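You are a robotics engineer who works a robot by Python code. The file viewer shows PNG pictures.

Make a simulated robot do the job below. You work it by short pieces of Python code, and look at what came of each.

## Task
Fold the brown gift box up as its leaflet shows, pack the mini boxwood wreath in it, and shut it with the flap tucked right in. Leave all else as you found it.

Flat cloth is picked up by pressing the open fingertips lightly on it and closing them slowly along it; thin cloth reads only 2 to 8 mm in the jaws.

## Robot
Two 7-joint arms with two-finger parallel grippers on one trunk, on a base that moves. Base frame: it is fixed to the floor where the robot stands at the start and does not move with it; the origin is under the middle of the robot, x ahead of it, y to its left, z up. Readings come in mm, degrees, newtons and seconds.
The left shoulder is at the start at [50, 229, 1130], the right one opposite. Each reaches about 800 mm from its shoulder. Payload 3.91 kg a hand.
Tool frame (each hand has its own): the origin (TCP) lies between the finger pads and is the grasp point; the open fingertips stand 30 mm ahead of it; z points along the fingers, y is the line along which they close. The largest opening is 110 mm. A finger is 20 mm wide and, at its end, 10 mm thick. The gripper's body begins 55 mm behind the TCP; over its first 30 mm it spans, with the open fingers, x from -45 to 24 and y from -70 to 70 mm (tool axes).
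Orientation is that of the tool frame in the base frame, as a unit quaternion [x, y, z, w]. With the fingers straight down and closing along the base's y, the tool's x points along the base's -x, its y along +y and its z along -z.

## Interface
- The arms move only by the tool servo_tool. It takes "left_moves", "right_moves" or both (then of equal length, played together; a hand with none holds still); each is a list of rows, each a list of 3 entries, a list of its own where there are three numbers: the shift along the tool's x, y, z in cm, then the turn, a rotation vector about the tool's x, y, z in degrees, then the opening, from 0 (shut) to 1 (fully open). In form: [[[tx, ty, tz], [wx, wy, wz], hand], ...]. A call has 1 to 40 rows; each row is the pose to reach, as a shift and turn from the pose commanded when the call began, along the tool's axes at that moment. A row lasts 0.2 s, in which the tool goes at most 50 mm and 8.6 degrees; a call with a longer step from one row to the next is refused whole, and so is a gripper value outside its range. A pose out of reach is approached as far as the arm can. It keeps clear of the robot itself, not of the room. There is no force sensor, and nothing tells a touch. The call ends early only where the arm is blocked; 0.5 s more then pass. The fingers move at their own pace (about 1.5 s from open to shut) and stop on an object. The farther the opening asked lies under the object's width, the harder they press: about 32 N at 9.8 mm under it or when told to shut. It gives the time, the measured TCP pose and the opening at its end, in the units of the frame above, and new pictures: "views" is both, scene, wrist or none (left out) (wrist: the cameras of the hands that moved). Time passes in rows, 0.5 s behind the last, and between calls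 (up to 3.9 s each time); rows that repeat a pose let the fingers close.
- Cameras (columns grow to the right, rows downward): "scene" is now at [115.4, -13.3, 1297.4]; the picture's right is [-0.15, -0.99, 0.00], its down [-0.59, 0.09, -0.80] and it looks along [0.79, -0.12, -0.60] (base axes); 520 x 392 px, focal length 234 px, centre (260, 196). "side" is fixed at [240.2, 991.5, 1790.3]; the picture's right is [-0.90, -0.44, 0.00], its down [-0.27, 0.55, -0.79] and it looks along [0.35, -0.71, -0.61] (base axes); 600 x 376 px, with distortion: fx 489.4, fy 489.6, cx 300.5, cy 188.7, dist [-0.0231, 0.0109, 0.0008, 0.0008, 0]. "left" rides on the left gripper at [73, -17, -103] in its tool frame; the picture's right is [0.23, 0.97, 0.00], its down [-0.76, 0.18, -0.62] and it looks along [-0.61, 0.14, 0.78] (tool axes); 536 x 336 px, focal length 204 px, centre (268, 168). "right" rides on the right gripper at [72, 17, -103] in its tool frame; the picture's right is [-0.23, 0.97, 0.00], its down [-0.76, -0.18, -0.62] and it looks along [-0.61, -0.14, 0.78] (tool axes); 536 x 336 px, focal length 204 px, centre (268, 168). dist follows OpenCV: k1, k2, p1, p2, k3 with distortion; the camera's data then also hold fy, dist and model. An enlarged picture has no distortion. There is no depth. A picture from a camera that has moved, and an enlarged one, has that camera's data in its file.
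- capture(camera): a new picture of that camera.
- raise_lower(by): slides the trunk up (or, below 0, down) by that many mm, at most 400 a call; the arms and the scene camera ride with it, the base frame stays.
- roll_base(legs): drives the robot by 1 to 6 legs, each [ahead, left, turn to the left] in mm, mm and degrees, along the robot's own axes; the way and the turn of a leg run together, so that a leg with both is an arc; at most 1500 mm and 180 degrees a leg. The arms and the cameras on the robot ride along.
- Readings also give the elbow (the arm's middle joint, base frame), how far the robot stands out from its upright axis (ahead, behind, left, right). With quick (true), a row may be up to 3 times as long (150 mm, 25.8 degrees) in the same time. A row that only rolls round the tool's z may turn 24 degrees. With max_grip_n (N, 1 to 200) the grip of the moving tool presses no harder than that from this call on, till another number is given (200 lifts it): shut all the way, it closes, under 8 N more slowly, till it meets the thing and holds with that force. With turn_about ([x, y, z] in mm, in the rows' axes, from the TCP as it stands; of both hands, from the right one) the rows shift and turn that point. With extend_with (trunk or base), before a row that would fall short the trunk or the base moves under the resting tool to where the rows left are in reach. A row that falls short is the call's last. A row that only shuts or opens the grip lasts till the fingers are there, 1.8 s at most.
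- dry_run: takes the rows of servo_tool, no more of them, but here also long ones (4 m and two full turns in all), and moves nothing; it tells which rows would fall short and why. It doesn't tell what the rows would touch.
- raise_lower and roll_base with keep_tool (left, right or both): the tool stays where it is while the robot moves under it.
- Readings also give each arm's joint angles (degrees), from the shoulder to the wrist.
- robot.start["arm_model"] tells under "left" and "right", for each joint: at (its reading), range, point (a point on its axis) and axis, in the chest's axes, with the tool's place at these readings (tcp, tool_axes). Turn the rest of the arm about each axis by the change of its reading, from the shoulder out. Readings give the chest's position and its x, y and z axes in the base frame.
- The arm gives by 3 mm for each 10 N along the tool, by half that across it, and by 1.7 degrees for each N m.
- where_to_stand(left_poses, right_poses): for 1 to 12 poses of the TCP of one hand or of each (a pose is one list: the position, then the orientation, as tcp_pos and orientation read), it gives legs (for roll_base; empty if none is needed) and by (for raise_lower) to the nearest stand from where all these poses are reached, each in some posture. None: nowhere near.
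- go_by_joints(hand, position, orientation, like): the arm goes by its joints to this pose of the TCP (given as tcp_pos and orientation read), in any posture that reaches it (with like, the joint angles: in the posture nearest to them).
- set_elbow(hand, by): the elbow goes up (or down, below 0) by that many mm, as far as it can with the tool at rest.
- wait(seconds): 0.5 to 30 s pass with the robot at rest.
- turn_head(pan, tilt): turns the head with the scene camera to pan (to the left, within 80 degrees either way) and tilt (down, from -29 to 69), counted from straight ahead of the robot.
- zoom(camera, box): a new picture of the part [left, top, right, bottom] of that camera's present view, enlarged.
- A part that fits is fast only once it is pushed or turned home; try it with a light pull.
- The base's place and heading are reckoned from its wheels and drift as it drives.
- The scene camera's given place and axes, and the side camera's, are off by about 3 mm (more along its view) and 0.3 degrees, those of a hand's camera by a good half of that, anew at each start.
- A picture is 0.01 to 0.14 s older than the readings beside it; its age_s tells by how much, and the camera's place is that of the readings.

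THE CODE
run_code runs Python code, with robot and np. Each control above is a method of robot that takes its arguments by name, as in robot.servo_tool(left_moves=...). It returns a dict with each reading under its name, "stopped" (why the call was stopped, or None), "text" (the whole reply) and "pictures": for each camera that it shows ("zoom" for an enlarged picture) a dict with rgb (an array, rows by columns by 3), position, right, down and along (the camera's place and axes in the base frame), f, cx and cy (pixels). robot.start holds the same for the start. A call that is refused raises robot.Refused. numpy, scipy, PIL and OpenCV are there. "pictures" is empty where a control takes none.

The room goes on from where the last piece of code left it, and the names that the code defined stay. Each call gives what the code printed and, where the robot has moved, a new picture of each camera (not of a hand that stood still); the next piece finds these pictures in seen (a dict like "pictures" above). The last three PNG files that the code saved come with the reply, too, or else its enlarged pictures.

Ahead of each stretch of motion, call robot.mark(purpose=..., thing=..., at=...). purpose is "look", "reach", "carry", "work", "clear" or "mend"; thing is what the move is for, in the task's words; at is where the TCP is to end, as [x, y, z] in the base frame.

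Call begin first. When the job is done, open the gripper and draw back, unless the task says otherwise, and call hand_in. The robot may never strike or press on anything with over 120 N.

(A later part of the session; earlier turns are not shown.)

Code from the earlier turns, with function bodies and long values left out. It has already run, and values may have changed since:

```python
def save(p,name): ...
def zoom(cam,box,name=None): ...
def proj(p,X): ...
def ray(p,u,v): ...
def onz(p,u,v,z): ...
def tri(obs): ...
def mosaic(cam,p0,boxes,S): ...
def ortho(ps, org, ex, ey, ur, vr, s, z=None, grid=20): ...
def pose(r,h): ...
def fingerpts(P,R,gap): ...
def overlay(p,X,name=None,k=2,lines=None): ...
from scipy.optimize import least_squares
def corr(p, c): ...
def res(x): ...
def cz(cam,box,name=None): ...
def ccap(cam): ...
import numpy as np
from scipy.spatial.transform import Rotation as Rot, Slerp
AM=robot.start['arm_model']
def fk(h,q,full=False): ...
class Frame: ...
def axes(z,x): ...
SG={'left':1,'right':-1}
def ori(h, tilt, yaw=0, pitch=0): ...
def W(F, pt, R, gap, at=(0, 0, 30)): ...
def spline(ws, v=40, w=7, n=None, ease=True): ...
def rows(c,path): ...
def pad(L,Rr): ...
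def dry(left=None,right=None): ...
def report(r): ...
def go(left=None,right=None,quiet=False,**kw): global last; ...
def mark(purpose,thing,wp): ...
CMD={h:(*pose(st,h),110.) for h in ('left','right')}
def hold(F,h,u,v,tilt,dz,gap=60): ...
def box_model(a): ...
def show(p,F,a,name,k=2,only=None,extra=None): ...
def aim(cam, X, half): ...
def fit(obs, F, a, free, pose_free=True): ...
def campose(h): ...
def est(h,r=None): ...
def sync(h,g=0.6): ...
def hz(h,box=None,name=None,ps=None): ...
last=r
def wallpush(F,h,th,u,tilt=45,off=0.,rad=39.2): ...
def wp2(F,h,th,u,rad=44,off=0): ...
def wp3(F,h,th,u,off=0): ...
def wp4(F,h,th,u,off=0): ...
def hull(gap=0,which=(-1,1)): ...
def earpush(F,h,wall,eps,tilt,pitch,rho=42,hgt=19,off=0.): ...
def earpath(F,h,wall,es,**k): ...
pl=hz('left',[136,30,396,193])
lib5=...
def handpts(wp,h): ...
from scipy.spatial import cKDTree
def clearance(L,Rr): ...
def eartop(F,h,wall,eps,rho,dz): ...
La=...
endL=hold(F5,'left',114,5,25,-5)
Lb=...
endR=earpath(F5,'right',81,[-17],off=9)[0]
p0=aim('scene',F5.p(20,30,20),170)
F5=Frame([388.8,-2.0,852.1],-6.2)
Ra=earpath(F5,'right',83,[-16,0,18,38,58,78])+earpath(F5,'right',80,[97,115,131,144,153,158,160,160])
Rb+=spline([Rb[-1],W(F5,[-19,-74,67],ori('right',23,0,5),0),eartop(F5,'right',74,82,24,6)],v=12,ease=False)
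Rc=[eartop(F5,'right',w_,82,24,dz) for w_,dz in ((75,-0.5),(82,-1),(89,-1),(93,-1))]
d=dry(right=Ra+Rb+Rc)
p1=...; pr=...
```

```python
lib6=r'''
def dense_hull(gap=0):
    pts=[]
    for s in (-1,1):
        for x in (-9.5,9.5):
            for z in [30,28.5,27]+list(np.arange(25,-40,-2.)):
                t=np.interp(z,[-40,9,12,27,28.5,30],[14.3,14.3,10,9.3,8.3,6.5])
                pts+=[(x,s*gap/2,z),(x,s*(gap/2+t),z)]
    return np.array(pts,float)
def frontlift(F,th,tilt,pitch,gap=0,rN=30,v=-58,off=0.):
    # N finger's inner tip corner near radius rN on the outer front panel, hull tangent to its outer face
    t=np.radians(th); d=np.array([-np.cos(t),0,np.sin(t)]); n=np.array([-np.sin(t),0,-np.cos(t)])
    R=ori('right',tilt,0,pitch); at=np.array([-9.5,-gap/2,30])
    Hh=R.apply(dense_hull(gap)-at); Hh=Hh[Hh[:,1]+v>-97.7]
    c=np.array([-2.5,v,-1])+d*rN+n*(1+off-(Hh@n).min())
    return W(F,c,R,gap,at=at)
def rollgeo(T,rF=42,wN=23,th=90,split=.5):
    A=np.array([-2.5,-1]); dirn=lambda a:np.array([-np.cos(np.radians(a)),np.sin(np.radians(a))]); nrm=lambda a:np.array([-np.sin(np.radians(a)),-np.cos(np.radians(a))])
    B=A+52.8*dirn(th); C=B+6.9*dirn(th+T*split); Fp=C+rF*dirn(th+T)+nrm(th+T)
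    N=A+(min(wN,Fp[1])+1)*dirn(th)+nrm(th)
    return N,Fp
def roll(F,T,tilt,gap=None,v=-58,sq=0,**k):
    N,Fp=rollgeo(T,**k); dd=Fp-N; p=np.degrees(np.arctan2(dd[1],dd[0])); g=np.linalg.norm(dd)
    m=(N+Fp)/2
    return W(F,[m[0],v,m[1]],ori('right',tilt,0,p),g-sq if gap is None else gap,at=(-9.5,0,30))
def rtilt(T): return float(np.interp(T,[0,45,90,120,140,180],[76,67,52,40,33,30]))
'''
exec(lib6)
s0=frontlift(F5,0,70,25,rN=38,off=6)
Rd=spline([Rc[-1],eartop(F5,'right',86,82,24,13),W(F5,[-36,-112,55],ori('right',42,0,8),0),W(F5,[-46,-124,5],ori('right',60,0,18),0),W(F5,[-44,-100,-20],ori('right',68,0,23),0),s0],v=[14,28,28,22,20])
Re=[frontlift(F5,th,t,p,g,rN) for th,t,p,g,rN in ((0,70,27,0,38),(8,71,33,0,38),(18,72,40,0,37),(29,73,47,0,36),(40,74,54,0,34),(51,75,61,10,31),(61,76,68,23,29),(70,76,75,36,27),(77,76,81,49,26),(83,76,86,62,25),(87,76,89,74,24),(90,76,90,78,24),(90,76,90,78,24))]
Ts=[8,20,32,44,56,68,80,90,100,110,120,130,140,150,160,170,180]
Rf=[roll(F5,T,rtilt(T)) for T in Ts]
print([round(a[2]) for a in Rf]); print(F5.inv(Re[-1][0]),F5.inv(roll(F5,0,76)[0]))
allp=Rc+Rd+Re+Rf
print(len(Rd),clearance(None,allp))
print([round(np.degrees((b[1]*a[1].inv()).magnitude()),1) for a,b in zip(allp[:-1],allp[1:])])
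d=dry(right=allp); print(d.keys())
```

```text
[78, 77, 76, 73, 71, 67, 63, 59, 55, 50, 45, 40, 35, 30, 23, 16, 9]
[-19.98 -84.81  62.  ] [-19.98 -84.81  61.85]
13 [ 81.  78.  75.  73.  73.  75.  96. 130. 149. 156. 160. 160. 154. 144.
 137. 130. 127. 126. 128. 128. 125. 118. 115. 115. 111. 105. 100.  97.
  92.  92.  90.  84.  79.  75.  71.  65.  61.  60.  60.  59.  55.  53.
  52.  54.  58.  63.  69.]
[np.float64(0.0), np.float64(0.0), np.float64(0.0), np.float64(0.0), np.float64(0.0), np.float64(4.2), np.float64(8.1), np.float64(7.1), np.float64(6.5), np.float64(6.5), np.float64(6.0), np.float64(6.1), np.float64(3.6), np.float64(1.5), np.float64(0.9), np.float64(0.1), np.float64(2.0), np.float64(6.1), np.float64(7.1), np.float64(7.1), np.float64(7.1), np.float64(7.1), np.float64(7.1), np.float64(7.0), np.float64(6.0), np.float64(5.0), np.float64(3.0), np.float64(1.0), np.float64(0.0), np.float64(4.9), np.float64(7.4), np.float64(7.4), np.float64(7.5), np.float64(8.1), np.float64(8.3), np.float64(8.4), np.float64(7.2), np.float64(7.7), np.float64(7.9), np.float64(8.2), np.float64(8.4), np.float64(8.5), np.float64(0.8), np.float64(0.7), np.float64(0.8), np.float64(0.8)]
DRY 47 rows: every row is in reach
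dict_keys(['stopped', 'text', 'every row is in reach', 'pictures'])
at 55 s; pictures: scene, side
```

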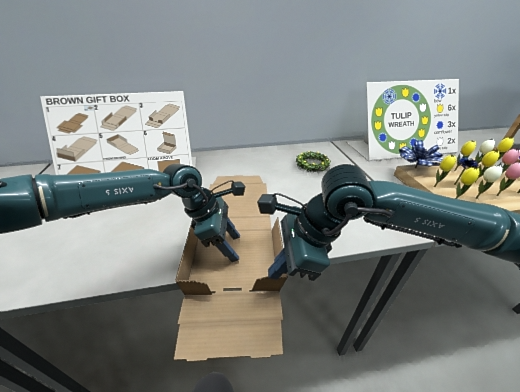

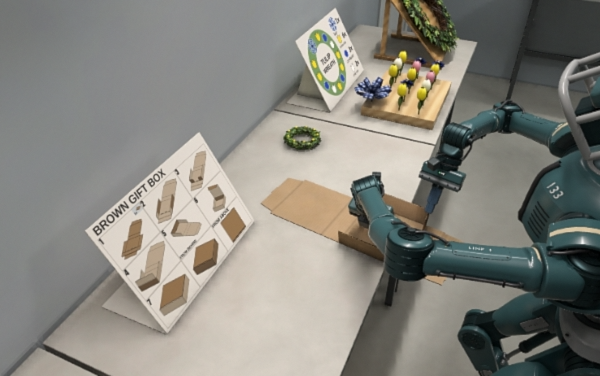

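```python
s0=frontlift(F5,0,70,38,rN=38,off=6)
Rd=spline([Rc[-1],eartop(F5,'right',86,82,24,13),W(F5,[-36,-112,55],ori('right',42,0,12),0),W(F5,[-46,-124,5],ori('right',58,0,25),0),W(F5,[-44,-100,-22],ori('right',67,0,33),0),s0],v=[14,28,28,22,20])
mark('work','brown gift box: right side wall',Rc[-1])
go(right=Rc,quiet=True)
mark('reach','brown gift box: front wall',Rd[-1])
go(right=Rd)
sync('right',0.6)
A={'wallL':81,'earL':82,'wallR':81,'earR':84}
p1=aim('scene',F5.p(0,0,20),190); show(p1,F5,A,'a.png')
pr=hz('right',[110,0,430,200],ps=CMD['right']); show(pr,F5,A,'b.png')
```

```text
left tcp [504.1  -6.4 883.3] err [ 0.39 -1.6   5.  ] rot err [-0.35  0.08 -0.29] gap 59.7 q [90.3, 19.6, -104.6, 79.3, -68.8, 56.5, -44.8] elbow [349.5, 312.6, 1128.8]
right tcp [328.  -78.7 822.1] err [ 0.16  0.11 -1.04] rot err [ 0.19 -0.   -0.08] gap 0.0 q [12.2, 58.1, -56.5, 119.7, -56.3, 14.8, -126.4] elbow [98.0, -482.0, 960.5]
t 59.3 stopped None chest [-0.7, 0.2, 1130.7]
sync right [ 0.2  -0.68 -1.41] [ 0.19 -0.   -0.08]
at 59 s; pictures: scene, right, side, a.png, b.png
```

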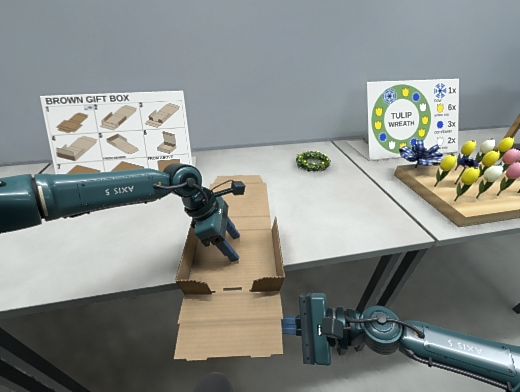

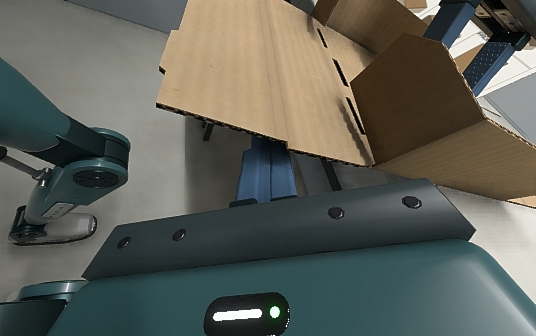

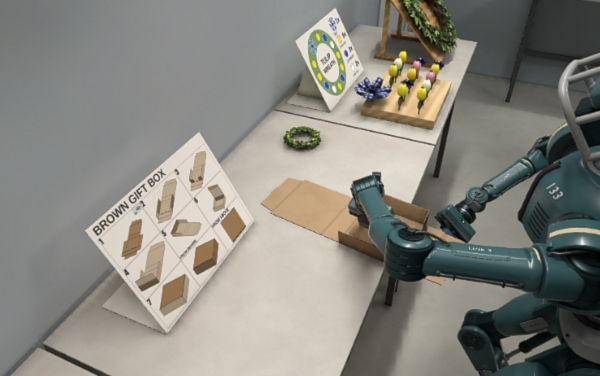

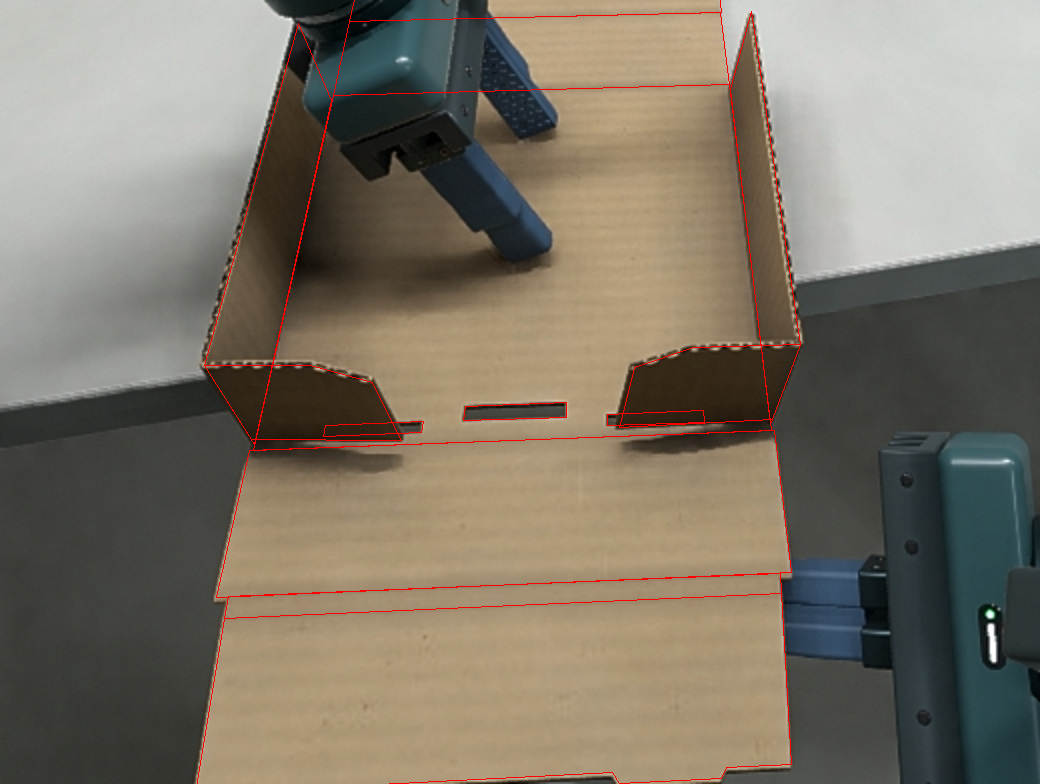

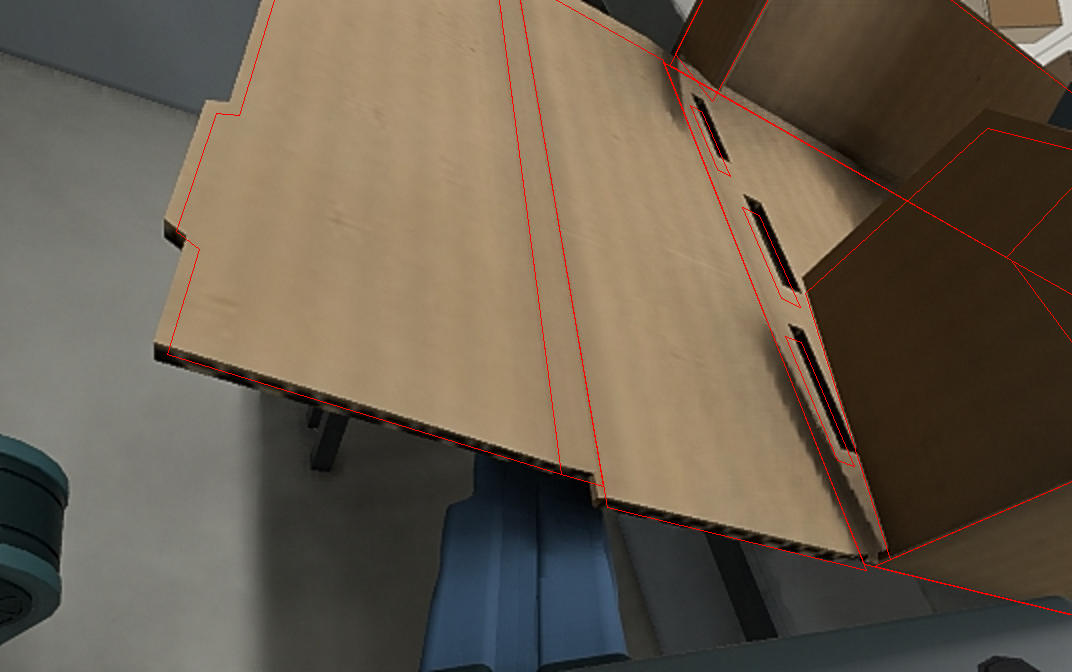

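```python
lib7=r'''
def ikpath(h,path,q0=None,chest=None,show=True):
    q=np.array(q0 if q0 is not None else last[h+'_joint angles'],float); ch=np.array(chest if chest is not None else last['chest position']); rg=np.array(AM[h]['range']); out=[]
    C=Rot.from_matrix(np.array(last['chest axes']).T)
    for wp in path:
        qp=q.copy(); Pt=C.inv().apply(wp[0]-ch); Rt=C.inv()*wp[1]
        def rs(x):
            P,R=fk(h,x); return np.concatenate([(P-Pt),np.degrees((R*Rt.inv()).as_rotvec())*3,(x-qp)*0.03*np.array([1.5,1.5,1.5,1,1,1,1])])
        s=least_squares(rs,np.clip(q,rg[:,0]+2.01,rg[:,1]-2.01),bounds=(rg[:,0]+2,rg[:,1]-2),max_nfev=30); q=s.x; out.append(q)
        if show: print(np.round(q),'err %.1f'%np.linalg.norm(s.fun[:6]),'elbow',np.round(C.apply(fk(h,q,True)[2][3])+ch))
    return out
'''
exec(lib7)
Re=[frontlift(F5,th,t,p,g,rN) for th,t,p,g,rN in ((0,70,41,0,33),(8,71,47,0,32),(18,72,54,0,31),(29,73,61,0,30),(40,74,68,0,29),(51,75,75,0,28),(62,76,82,0,27),(72,76,88,0,26),(80,76,92,0,25),(85,76,94,11,24),(88,76,93,25,24),(90,76,92,39,24),(90,76,92,53,24),(90,76,91,66,24),(90,76,90,78,24))]
Ts=[8,20,32,43,54,65,76,87,97,107,116,125,133,141,150,160,170,180]
Rf=[roll(F5,T,rtilt(T)) for T in Ts]
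ikpath('right',(Re+Rf)[::2])
d=dry(right=Re+Rf)
```

```text
[  13.   59.  -56.  121.  -57.   14. -127.] err 0.0 elbow [  99. -484.  961.]
[   4.   57.  -47.  123.  -52.   15. -147.] err 0.0 elbow [  76. -482.  952.]
[  -1.   55.  -40.  123.  -48.   19. -164.] err 0.0 elbow [  62. -474.  940.]
[  -8.   44.  -26.  120.  -59.   32. -170.] err 0.1 elbow [  35. -436.  900.]
[ -14.   18.   -5.  117.  -80.   58. -170.] err 0.3 elbow [  -4. -322.  839.]
[ -13.   18.   -5.  118.  -80.   58. -169.] err 0.0 elbow [   2. -323.  839.]
[ -12.   19.   -5.  120.  -82.   57. -164.] err 0.0 elbow [   5. -327.  839.]
[ -11.   19.   -5.  122.  -83.   57. -158.] err 0.0 elbow [  11. -330.  840.]
[ -11.   20.   -5.  125.  -91.   55. -140.] err 0.0 elbow [  12. -331.  840.]
[ -10.   19.   -5.  128. -102.   56. -118.] err 0.0 elbow [  20. -327.  838.]
[  -7.   17.   -6.  132. -117.   63.  -94.] err 0.0 elbow [  36. -315.  833.]
[  -0.   14.   -9.  133. -128.   76.  -74.] err 0.0 elbow [  68. -303.  830.]
[   8.   12.  -12.  131. -133.   91.  -58.] err 0.0 elbow [ 112. -290.  833.]
[  17.    9.  -14.  126. -134.  105.  -47.] err 0.0 elbow [ 156. -274.  843.]
[  24.   10.  -18.  119. -128.  113.  -37.] err 0.0 elbow [ 191. -275.  858.]
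[  23.   10.  -19.  119. -130.  113.  -37.] err 0.0 elbow [ 186. -276.  856.]
[  23.   11.  -21.  120. -130.  113.  -35.] err 0.0 elbow [ 184. -280.  856.]
DRY 33 rows: every row is in reach
at 59 s; pictures: scene, side
```

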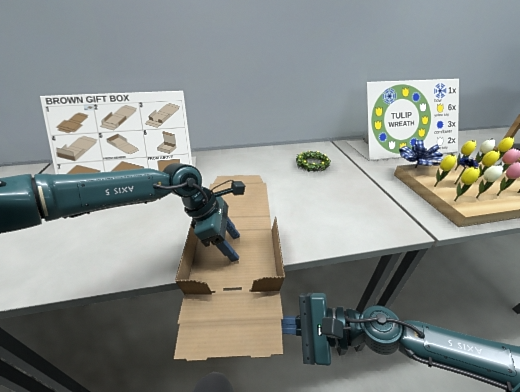

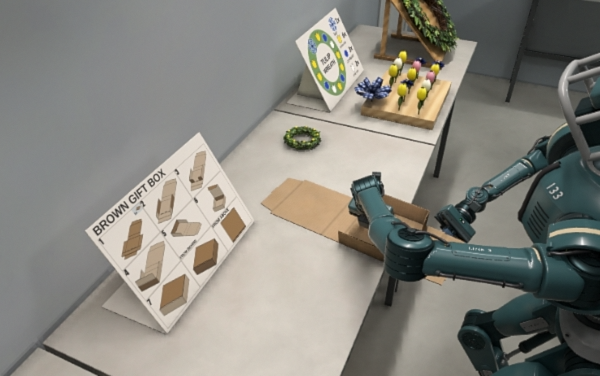

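```python
Re=[frontlift(F5,th,t,p,g,rN) for th,t,p,g,rN in ((0,73,39,0,33),(8,77,43,0,32),(18,81,48,0,31),(29,84,54,0,30),(40,86,61,0,29),(51,86,68,0,28),(62,86,75,0,27),(72,86,82,0,26),(80,86,88,0,25),(85,86,92,11,24),(88,86,92,25,24),(90,85,92,39,24),(90,85,92,53,24),(90,84,91,66,24),(90,84,90,78,24))]
def rtilt(T): return float(np.interp(T,[0,45,90,120,140,180],[84,74,56,42,34,30]))
Ts=[8,20,31,42,52,62,72,82,91,100,109,118,126,134,142,151,160,170,180]
Rf=[roll(F5,T,rtilt(T)) for T in Ts]
ikpath('right',(Re+Rf)[::2])
allp=[CMD['right']]+Re+Rf
print([round(float(np.degrees((b[1]*a[1].inv()).magnitude())),1) for a,b in zip(allp[:-1],allp[1:])])
d=dry(right=Re+Rf)
```

```text
[  11.   57.  -53.  119.  -51.   19. -132.] err 0.0 elbow [  95. -481.  955.]
[   6.   55.  -45.  116.  -40.   29. -152.] err 0.0 elbow [  83. -473.  942.]
[   6.   53.  -42.  114.  -38.   36. -165.] err 0.0 elbow [  85. -467.  935.]
[   1.   47.  -32.  114.  -47.   41. -170.] err 0.0 elbow [  72. -450.  913.]
[  -5.   30.  -14.  111.  -67.   58. -170.] err 0.1 elbow [  44. -379.  859.]
[  -5.   26.  -10.  112.  -71.   62. -170.] err 0.0 elbow [  44. -360.  849.]
[  -5.   26.  -10.  115.  -72.   60. -167.] err 0.0 elbow [  43. -363.  851.]
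[  -5.   27.   -9.  117.  -73.   59. -162.] err 0.0 elbow [  44. -366.  852.]
[  -6.   28.  -10.  120.  -78.   54. -146.] err 0.0 elbow [  41. -371.  855.]
[  -5.   29.  -11.  123.  -86.   51. -126.] err 0.0 elbow [  44. -375.  857.]
[  -4.   28.  -11.  127. -102.   52. -101.] err 0.0 elbow [  48. -372.  855.]
[  -0.   26.  -12.  130. -116.   62.  -77.] err 0.0 elbow [  67. -361.  850.]
[   6.   24.  -15.  131. -124.   75.  -59.] err 0.0 elbow [ 100. -349.  849.]
[  15.   21.  -19.  128. -127.   90.  -45.] err 0.0 elbow [ 145. -332.  854.]
[  23.   17.  -21.  122. -124.  103.  -36.] err 0.0 elbow [ 184. -314.  864.]
[  25.   16.  -22.  119. -124.  107.  -33.] err 0.0 elbow [ 194. -307.  867.]
[  25.   16.  -24.  120. -125.  108.  -32.] err 0.0 elbow [ 192. -306.  866.]
[3.1, 5.7, 6.4, 6.7, 7.3, 7.0, 7.0, 7.0, 6.0, 4.0, 0.0, 1.0, 0.0, 1.4, 1.0, 5.0, 7.5, 6.9, 6.9, 6.9, 7.2, 7.3, 7.4, 6.8, 7.2, 7.4, 7.6, 6.8, 7.1, 5.2, 0.9, 0.9, 1.0, 1.0]
DRY 34 rows: every row is in reach
at 59 s; pictures: scene, side
```

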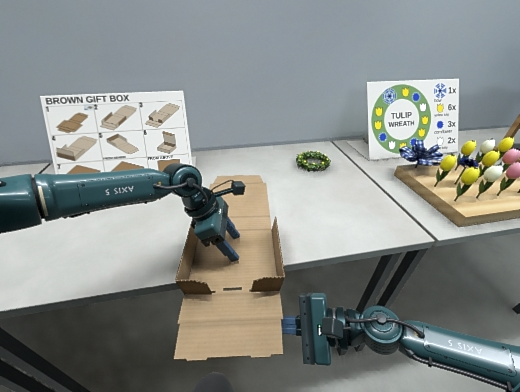

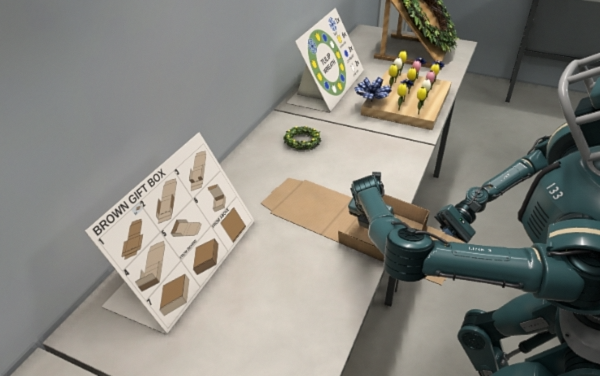

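```python
Re=[frontlift(F5,th,t,p,g,rN) for th,t,p,g,rN in ((0,73,40,0,33),(7,77,45,0,32),(15,81,51,0,31),(25,84,58,0,30),(35,86,65,0,29),(45,86,71,0,28),(55,86,77,0,27),(65,86,82,0,26),(74,86,87,0,25),(81,86,90,0,25),(85,86,92,11,24),(88,86,92,25,24),(89,85,92,39,24),(89,85,92,53,24),(89,84,91,66,24),(89,84,91,78,24))]
mark('work','brown gift box: front wall',Re[-1])
go(right=Re)
A={'wallL':81,'earL':89,'wallR':81,'earR':89,'front':89}
p1=aim('scene',F5.p(0,0,40),170); show(p1,F5,A,'a.png')
pr=hz('right',[110,0,430,200]); show(pr,F5,A,'b.png')
pl=hz('left',[300,0,536,220]); show(pl,F5,A,'c.png')
```

```text
left tcp [506.1  -7.7 883.1] err [ 2.39 -2.9   4.8 ] rot err [-0.53 -0.02 -0.02] gap 59.7 q [90.4, 19.6, -104.5, 79.2, -68.8, 56.3, -44.5] elbow [348.6, 314.4, 1126.1]
right tcp [361.6 -87.6 913.3] err [-0.74 -1.12 -0.55] rot err [-0.16  0.04  0.18] gap 78.0 q [-4.4, 31.0, -12.3, 117.7, -70.0, 54.8, -164.2] elbow [48.4, -385.8, 860.8]
t 62.9 stopped None chest [-1.3, 0.1, 1129.4]
at 63 s; pictures: scene, right, side, a.png, b.png, c.png
```

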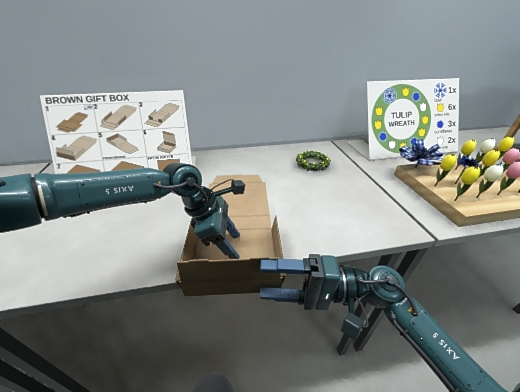

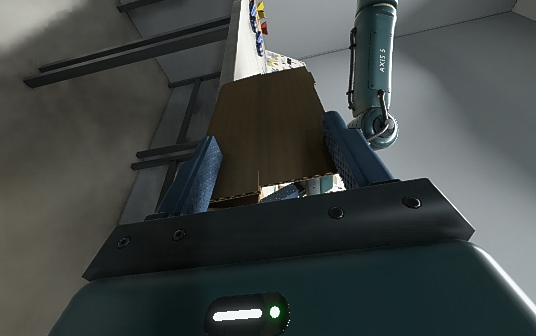

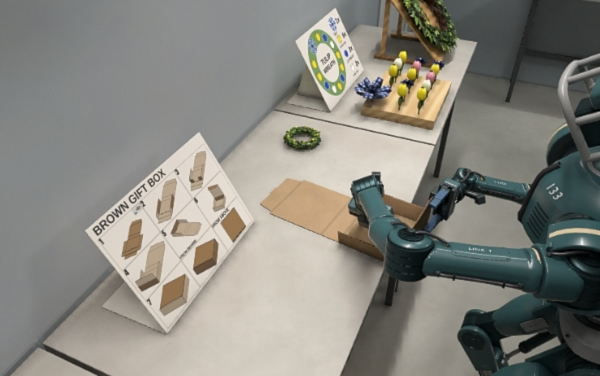

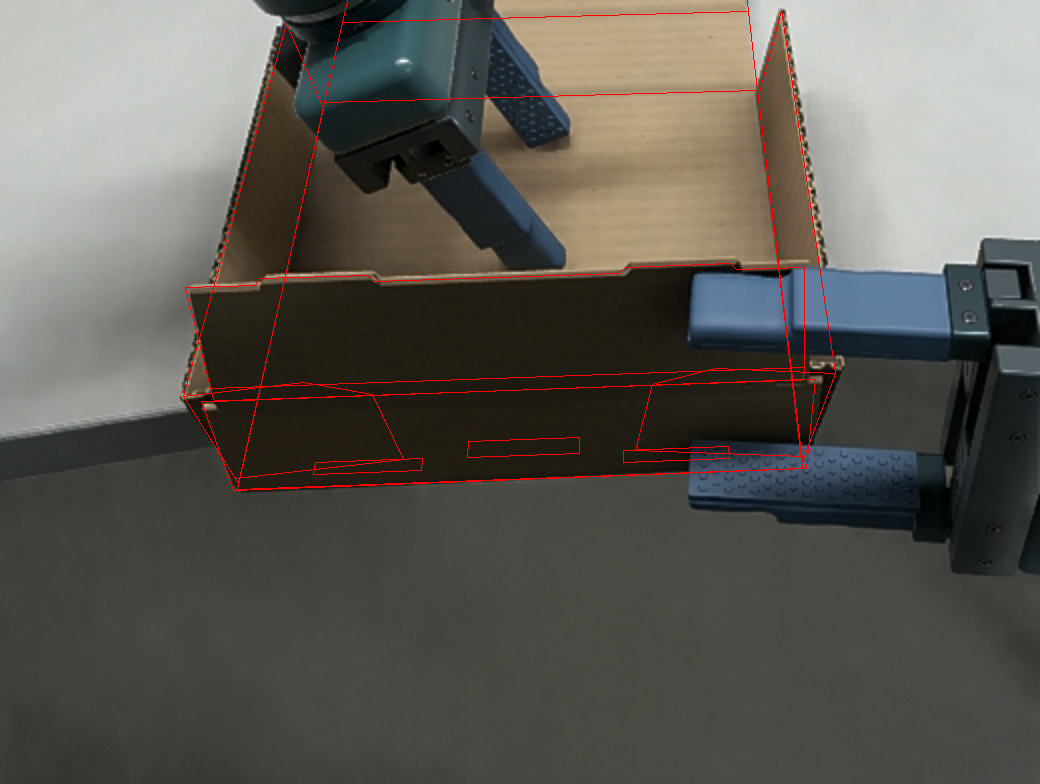

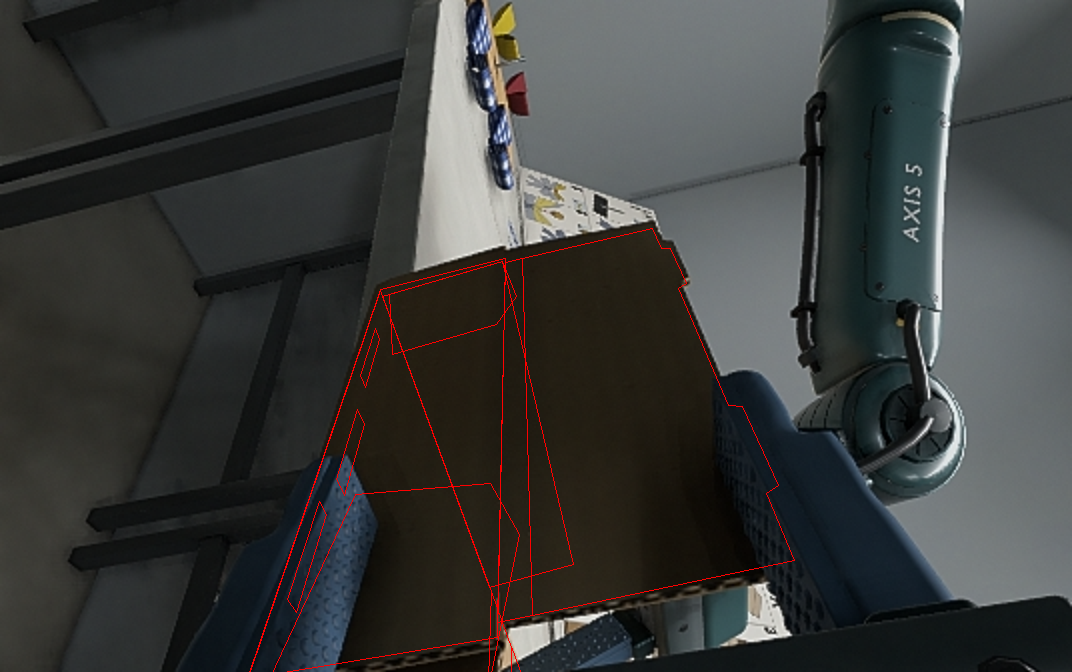

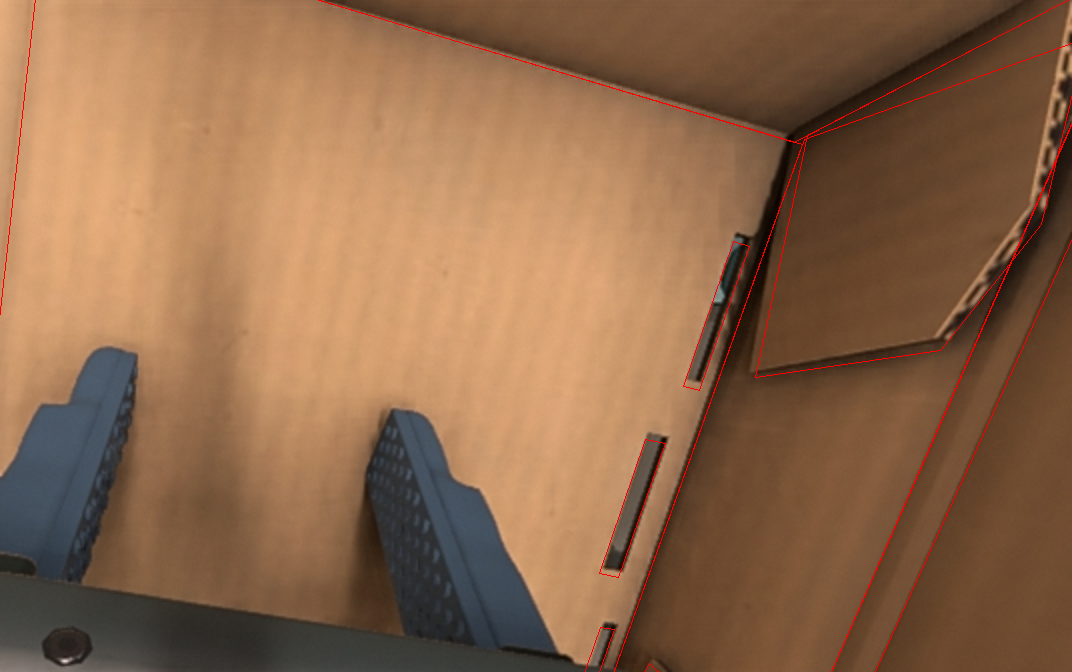

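```python
Rf=[roll(F5,T,rtilt(T),gap=g) for T,g in ((6,78),(17,78),(28,78),(39,74.6),(50,74.6),(60,71),(70,67.5),(79,64),(87,60.5),(94,57))]
print([round(roll(F5,T,60)[2],1) for T in (6,17,28,39,50,60,70,79,87,94)])
d=dry(right=Rf)
mark('work','brown gift box: front wall roll-over',Rf[-1])
go(right=Rf)
A={'wallL':86,'earL':92,'wallR':86,'earR':92,'front':90,'b1':47,'b2':47}
p1=aim('scene',F5.p(10,0,40),150); show(p1,F5,A,'a.png')
pr=hz('right',[110,0,430,200]); show(pr,F5,A,'b.png')
pl=hz('left',[300,0,536,220]); show(pl,F5,A,'c.png')
```

```text
[np.float64(77.7), np.float64(77.2), np.float64(76.1), np.float64(74.4), np.float64(72.1), np.float64(69.5), np.float64(66.5), np.float64(63.4), np.float64(60.3), np.float64(57.5)]
DRY 10 rows: every row is in reach
left tcp [506.1  -7.6 883.1] err [ 2.39 -2.8   4.8 ] rot err [-0.53 -0.02 -0.02] gap 59.7 q [90.3, 19.6, -104.5, 79.1, -68.8, 56.3, -44.6] elbow [346.8, 314.1, 1126.2]
right tcp [385.6 -77.7 919.5] err [-1.49  1.31  7.49] rot err [ 0.56 -1.4  -0.13] gap 56.8 q [8.8, 37.7, -23.1, 132.0, -119.8, 57.2, -56.8] elbow [106.1, -410.2, 886.7]
t 65.4 stopped None chest [-1.6, 0.4, 1129.9]
at 65 s; pictures: scene, right, side, a.png, b.png, c.png
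```

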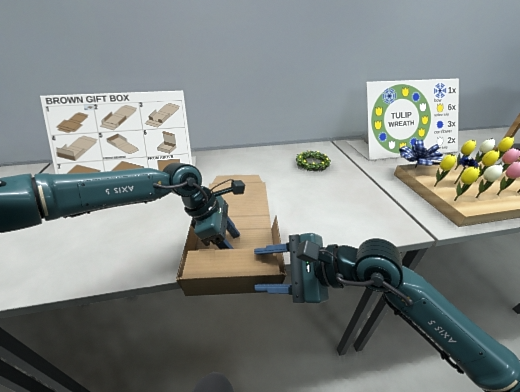

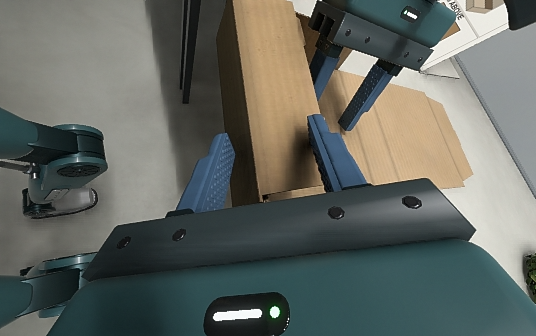

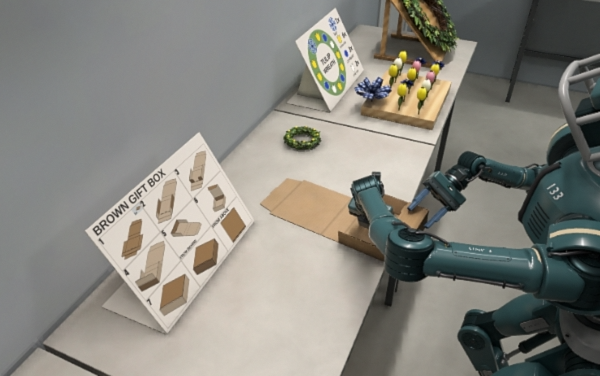

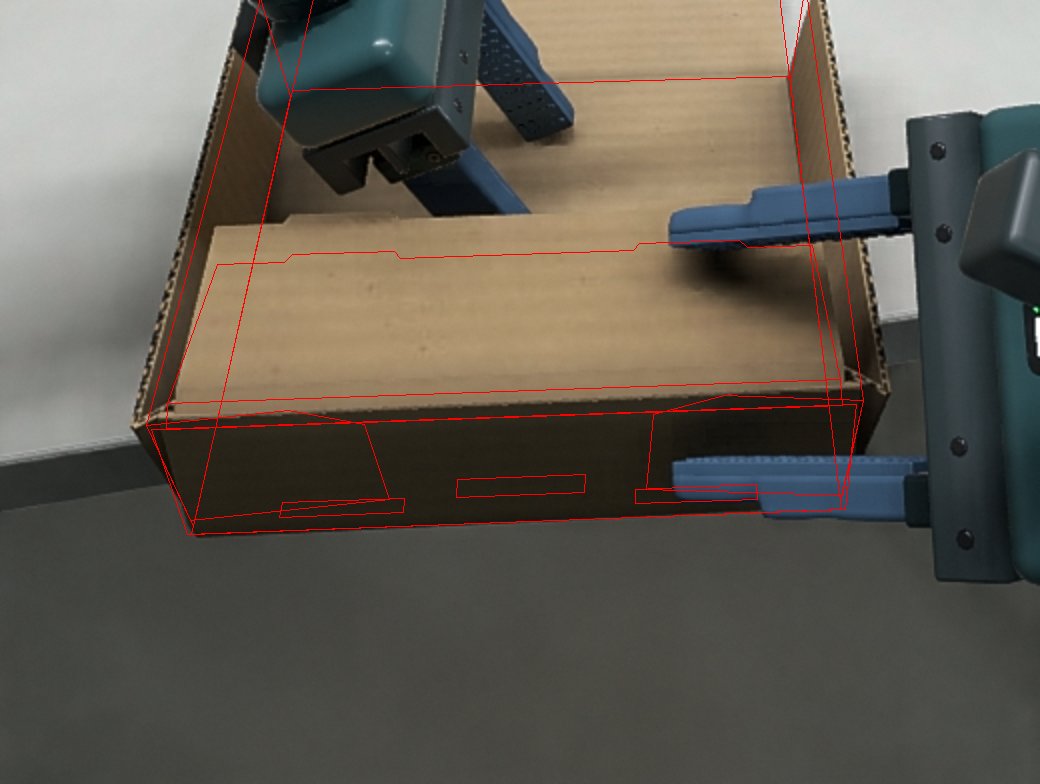

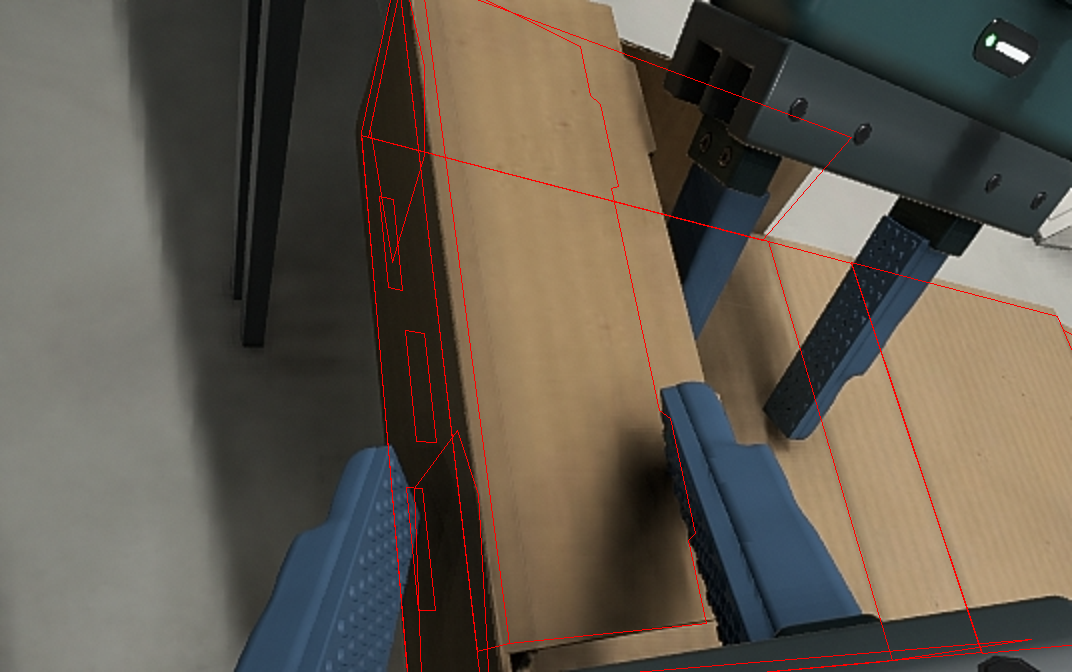

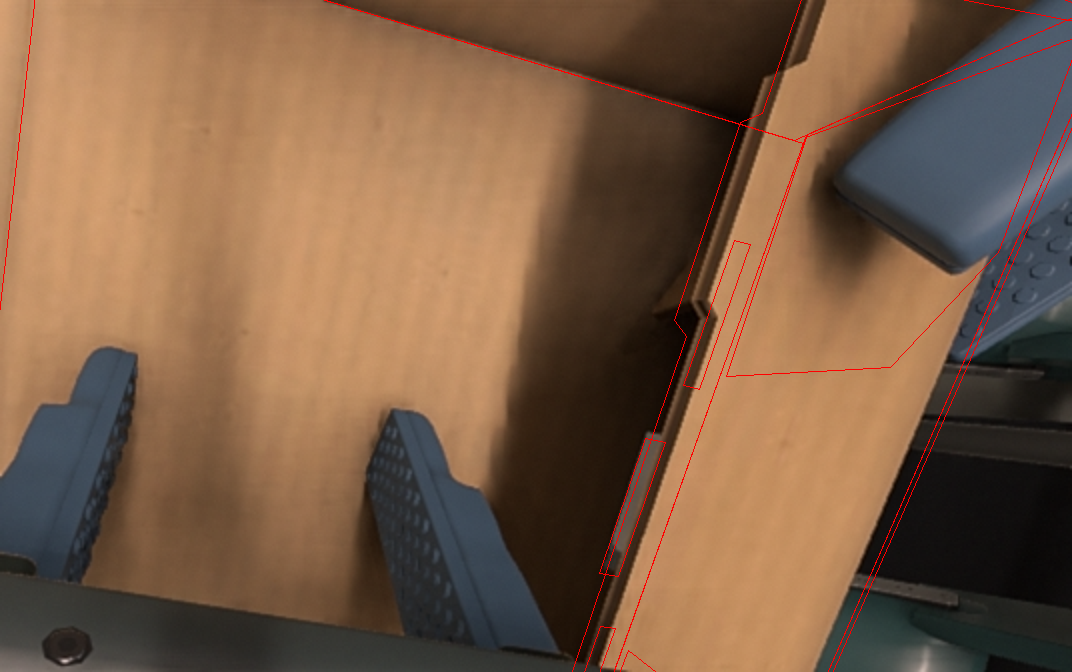

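```python
Fj,Aj=fit([(p1,'wallL',1,134/2,427/2),(p1,'wallR',1,887/2,393/2),(p1,'base',1,195/2,536/2),(p1,'inner',10,214/2,227/2),(p1,'inner',8,292/2,214/2),(p1,'inner',7,393/2,214/2),(p1,'front',2,150/2,425/2),(p1,'front',1,862/2,399/2),(pr,'inner',10,611/2,7/2),(pr,'inner',7,655/2,150/2),(pl,'inner',4,695/2,300/2),(pl,'inner',3,765/2,76/2),(pl,'earR',1,654/2,314/2),(pl,'slotM',1,647/2,433/2),(p1,'base',3,789/2,76/2)],F5,{'wallL':80,'earL':105,'wallR':78,'earR':105,'front':90,'b1':70,'b2':10},['wallL','wallR','earR','front','b1','b2'])
def totool(p,ps,u,v,z):
    o,d=ray(p,u,v); P,R=ps[:2]; o=R.inv().apply(o-P); d=R.inv().apply(d); return o+d*(z-o[2])/d[2]
ps=est('right'); prf=hz('right',ps=ps)
for q in ((113,223),(427,179)): print(totool(prf,ps,*q,-55))
def palm(ps,xs=(-21,21),y=55):
    P,R=ps[:2]; return [P+R.apply([[xs[0],-y,z],[xs[0],y,z],[xs[1],y,z],[xs[1],-y,z],[xs[0],-y,z]]) for z in (-55,-70)]
pq=aim('scene',ps[0]+ps[1].apply([0,0,-50]),90); overlay(pq,None,'a.png',2,palm(ps))
pL=est('left'); pq2=aim('scene',pL[0]+pL[1].apply([0,30,-60]),70); overlay(pq2,None,'b.png',2,palm(pL))
pq3=aim('side',ps[0]+ps[1].apply([0,0,-40]),170); overlay(pq3,None,'c.png',2,palm(ps))
```

```text
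fit O [389.23  -3.04 852.1 ] deg -5.65 {'wallL': np.float64(81.1), 'wallR': np.float64(79.6), 'earR': np.float64(119.8), 'front': np.float64(94.0), 'b1': np.float64(71.1), 'b2': np.float64(2.1)} res mm [0.47 0.95 0.11 0.52 1.06 0.34 2.77 3.19 1.93 1.22 2.05 2.76 0.4  0.89
 1.03]
[ 23.69 -55.91 -55.  ]
[ 21.12  55.78 -55.  ]
at 65 s; pictures: a.png, b.png, c.png
```

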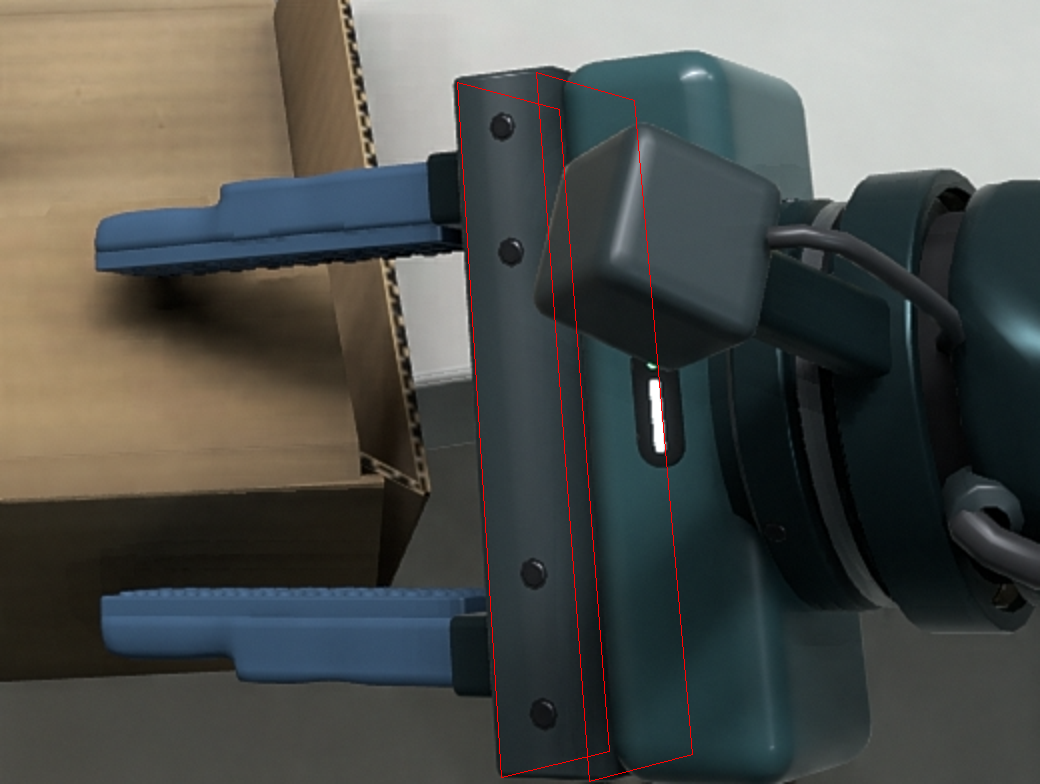

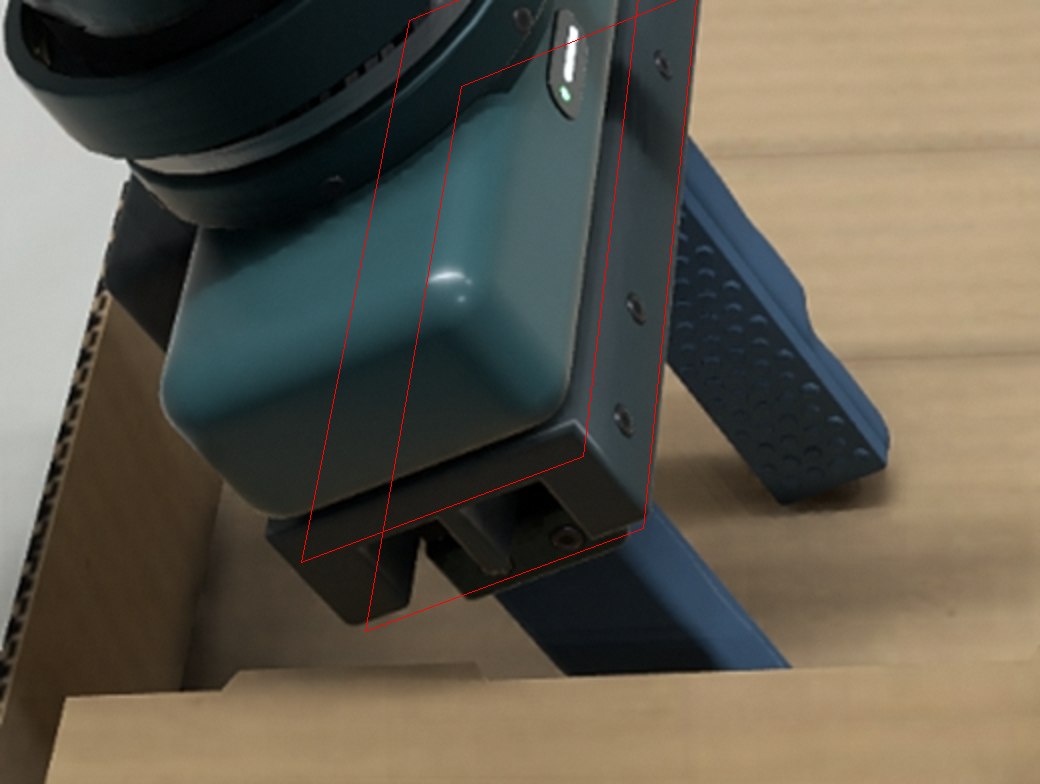

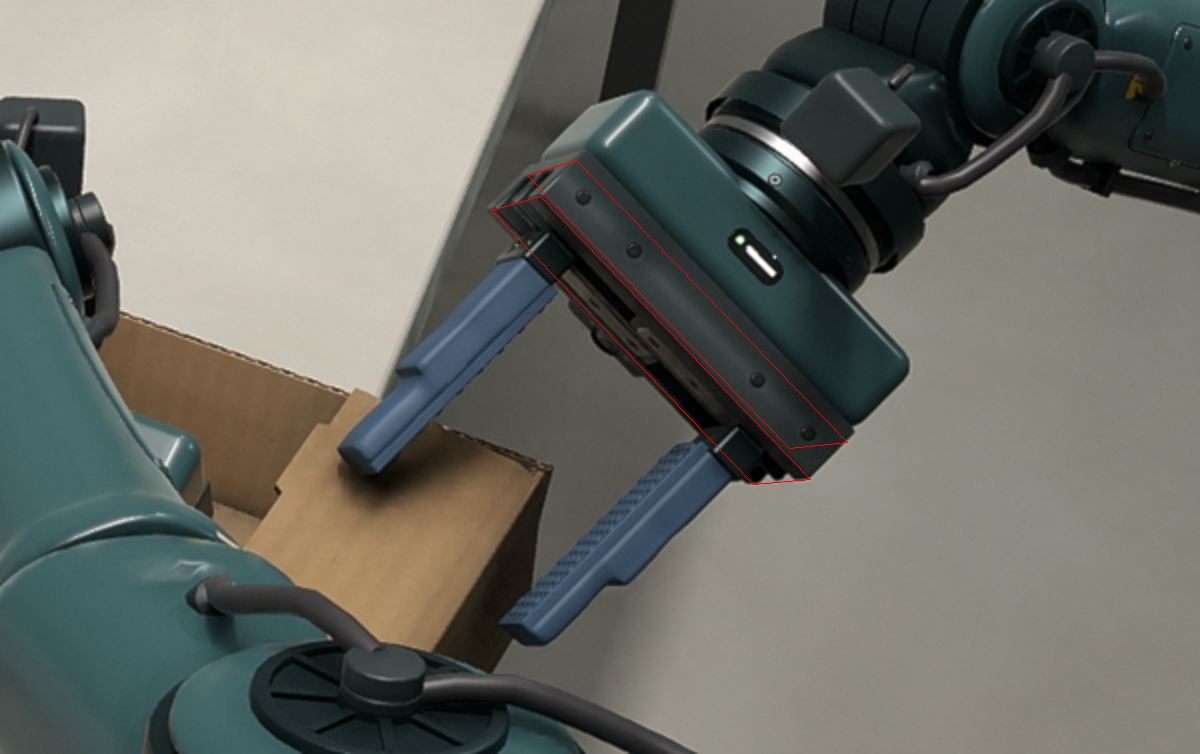

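```python
lib8=r'''
def nf(F,N,p,g,t,clear=0.6,Qs=((0,-97.6,50.2),(-3.5,-97.7,51.8)),v=None):
    R=ori('right',t,0,p); at=np.array([-9.5,-g/2,30]); z=R.apply([0,0,1])
    if v is None:
        v=min(((np.array(Q)-[N[0],0,N[1]])@z+85-clear)/z[1] for Q in Qs)
    return W(F,[N[0],v,N[1]],R,g,at=at)
def rollp(F,T,t,gap=None,clear=0.6,v=None,**k):
    N,Fp=rollgeo(T,**k); dd=Fp-N; p=np.degrees(np.arctan2(dd[1],dd[0])); g=np.linalg.norm(dd); gap=g if gap is None else gap
    return nf(F,N+dd/g*(g-gap)/2,p,gap,t,clear,v=v)
def hold2(F,u,v,dz,gap,roll=4):
    R=Rot.from_euler('x',roll,degrees=True)*axes([0,0,-1],[1,0,0])
    return W(F,[u,v,dz],R,gap,at=(0,gap/2+6.5,30))
'''
exec(lib8)
Rg=[roll(F5,T,t,gap=g) for T,t,g in ((84,58,63),(72,62,70),(60,67,78))]
Rg+=[nf(F5,N,p,78,t,v=v) for N,p,t,v in (((-7,22),62,72,-58),((-15,21),67,77,-57),((-28,19),72,81,-55),((-45,17),76,84,-48),((-58,16),79,86,-34),((-60,16),80,87,-26))]
allp=[CMD['right']]+Rg
print([round(float(np.degrees((b[1]*a[1].inv()).magnitude())),1) for a,b in zip(allp[:-1],allp[1:])])
d=dry(right=Rg)
if d['every row is in reach']:
    mark('mend','brown gift box: front wall roll-over',Rg[-1])
    go(right=Rg)
    A={'wallL':81,'earL':85,'wallR':80,'earR':85,'front':50,'b1':38,'b2':2}
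    p1=aim('scene',F5.p(0,0,40),170); show(p1,F5,A,'a.png')
    pl=hz('left',[300,0,536,220]); show(pl,F5,A,'c.png')
```

```text
[7.5, 8.5, 8.9, 9.0, 7.1, 6.4, 5.0, 3.6, 1.4]
DRY 9 rows: every row is in reach
at 65 s; pictures: scene, side
```

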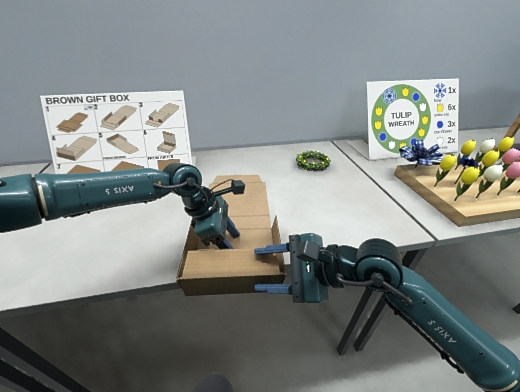

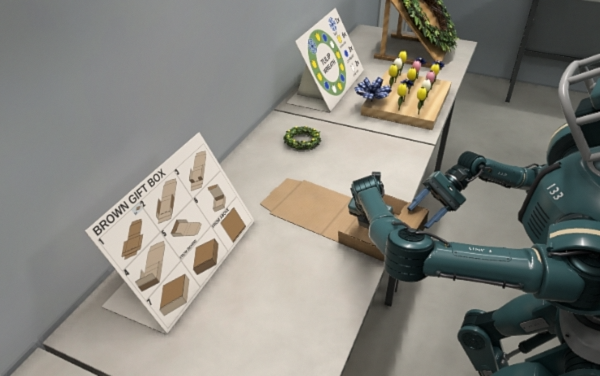

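```python
Rg=[roll(F5,T,t,gap=g) for T,t,g in ((84,57.5,63),(73,61,70),(62,65,78))]
Rg+=[nf(F5,N,p,78,t,v=v) for N,p,t,v in (((-7,22),60,70,-58),((-15,21),65,75,-57),((-28,19),70,80,-55),((-45,17),75,84,-48),((-58,16),79,86,-34),((-60,16),80,87,-26))]
def steps(h,path):
    allp=[CMD[h]]+path
    s=[round(float(np.degrees((b[1]*a[1].inv()).magnitude())),1) for a,b in zip(allp[:-1],allp[1:])]
    t=[round(float(np.linalg.norm(b[0]-a[0]))) for a,b in zip(allp[:-1],allp[1:])]
    print('deg',s,'mm',t); return max(s)<8.55 and max(t)<50
def ok(left=None,right=None):
    a=all(steps(h,p) for h,p in (('left',left),('right',right)) if p)
    return a and 'every row is in reach' in dry(left=left,right=right)['text']
if ok(right=Rg):
    mark('mend','brown gift box: front wall roll-over',Rg[-1])
    go(right=Rg)
    A={'wallL':81,'earL':85,'wallR':80,'earR':85,'front':50,'b1':38,'b2':2}
    p1=aim('scene',F5.p(0,0,40),170); show(p1,F5,A,'a.png')
    pl=hz('left',[300,0,536,220]); show(pl,F5,A,'c.png')
```

```text
deg [7.2, 7.7, 7.8, 8.3, 7.1, 7.1, 6.4, 4.5, 1.4] mm [3, 3, 3, 5, 10, 15, 20, 20, 8]
DRY 9 rows: every row is in reach
left tcp [506.2  -7.5 883.1] err [ 2.49 -2.7   4.8 ] rot err [-0.53 -0.02 -0.02] gap 59.7 q [90.4, 19.6, -104.5, 79.3, -68.8, 56.4, -44.5] elbow [351.2, 315.2, 1124.9]
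right tcp [319.1 -51.6 909.4] err [ 0.03 -1.39  0.97] rot err [-0.34  0.01  0.2 ] gap 77.5 q [-6.6, 34.2, -20.7, 123.2, -72.1, 47.9, -154.0] elbow [39.3, -399.4, 870.5]
t 67.5 stopped None chest [-0.9, 0.2, 1130.0]
at 68 s; pictures: scene, right, side, a.png, c.png
```

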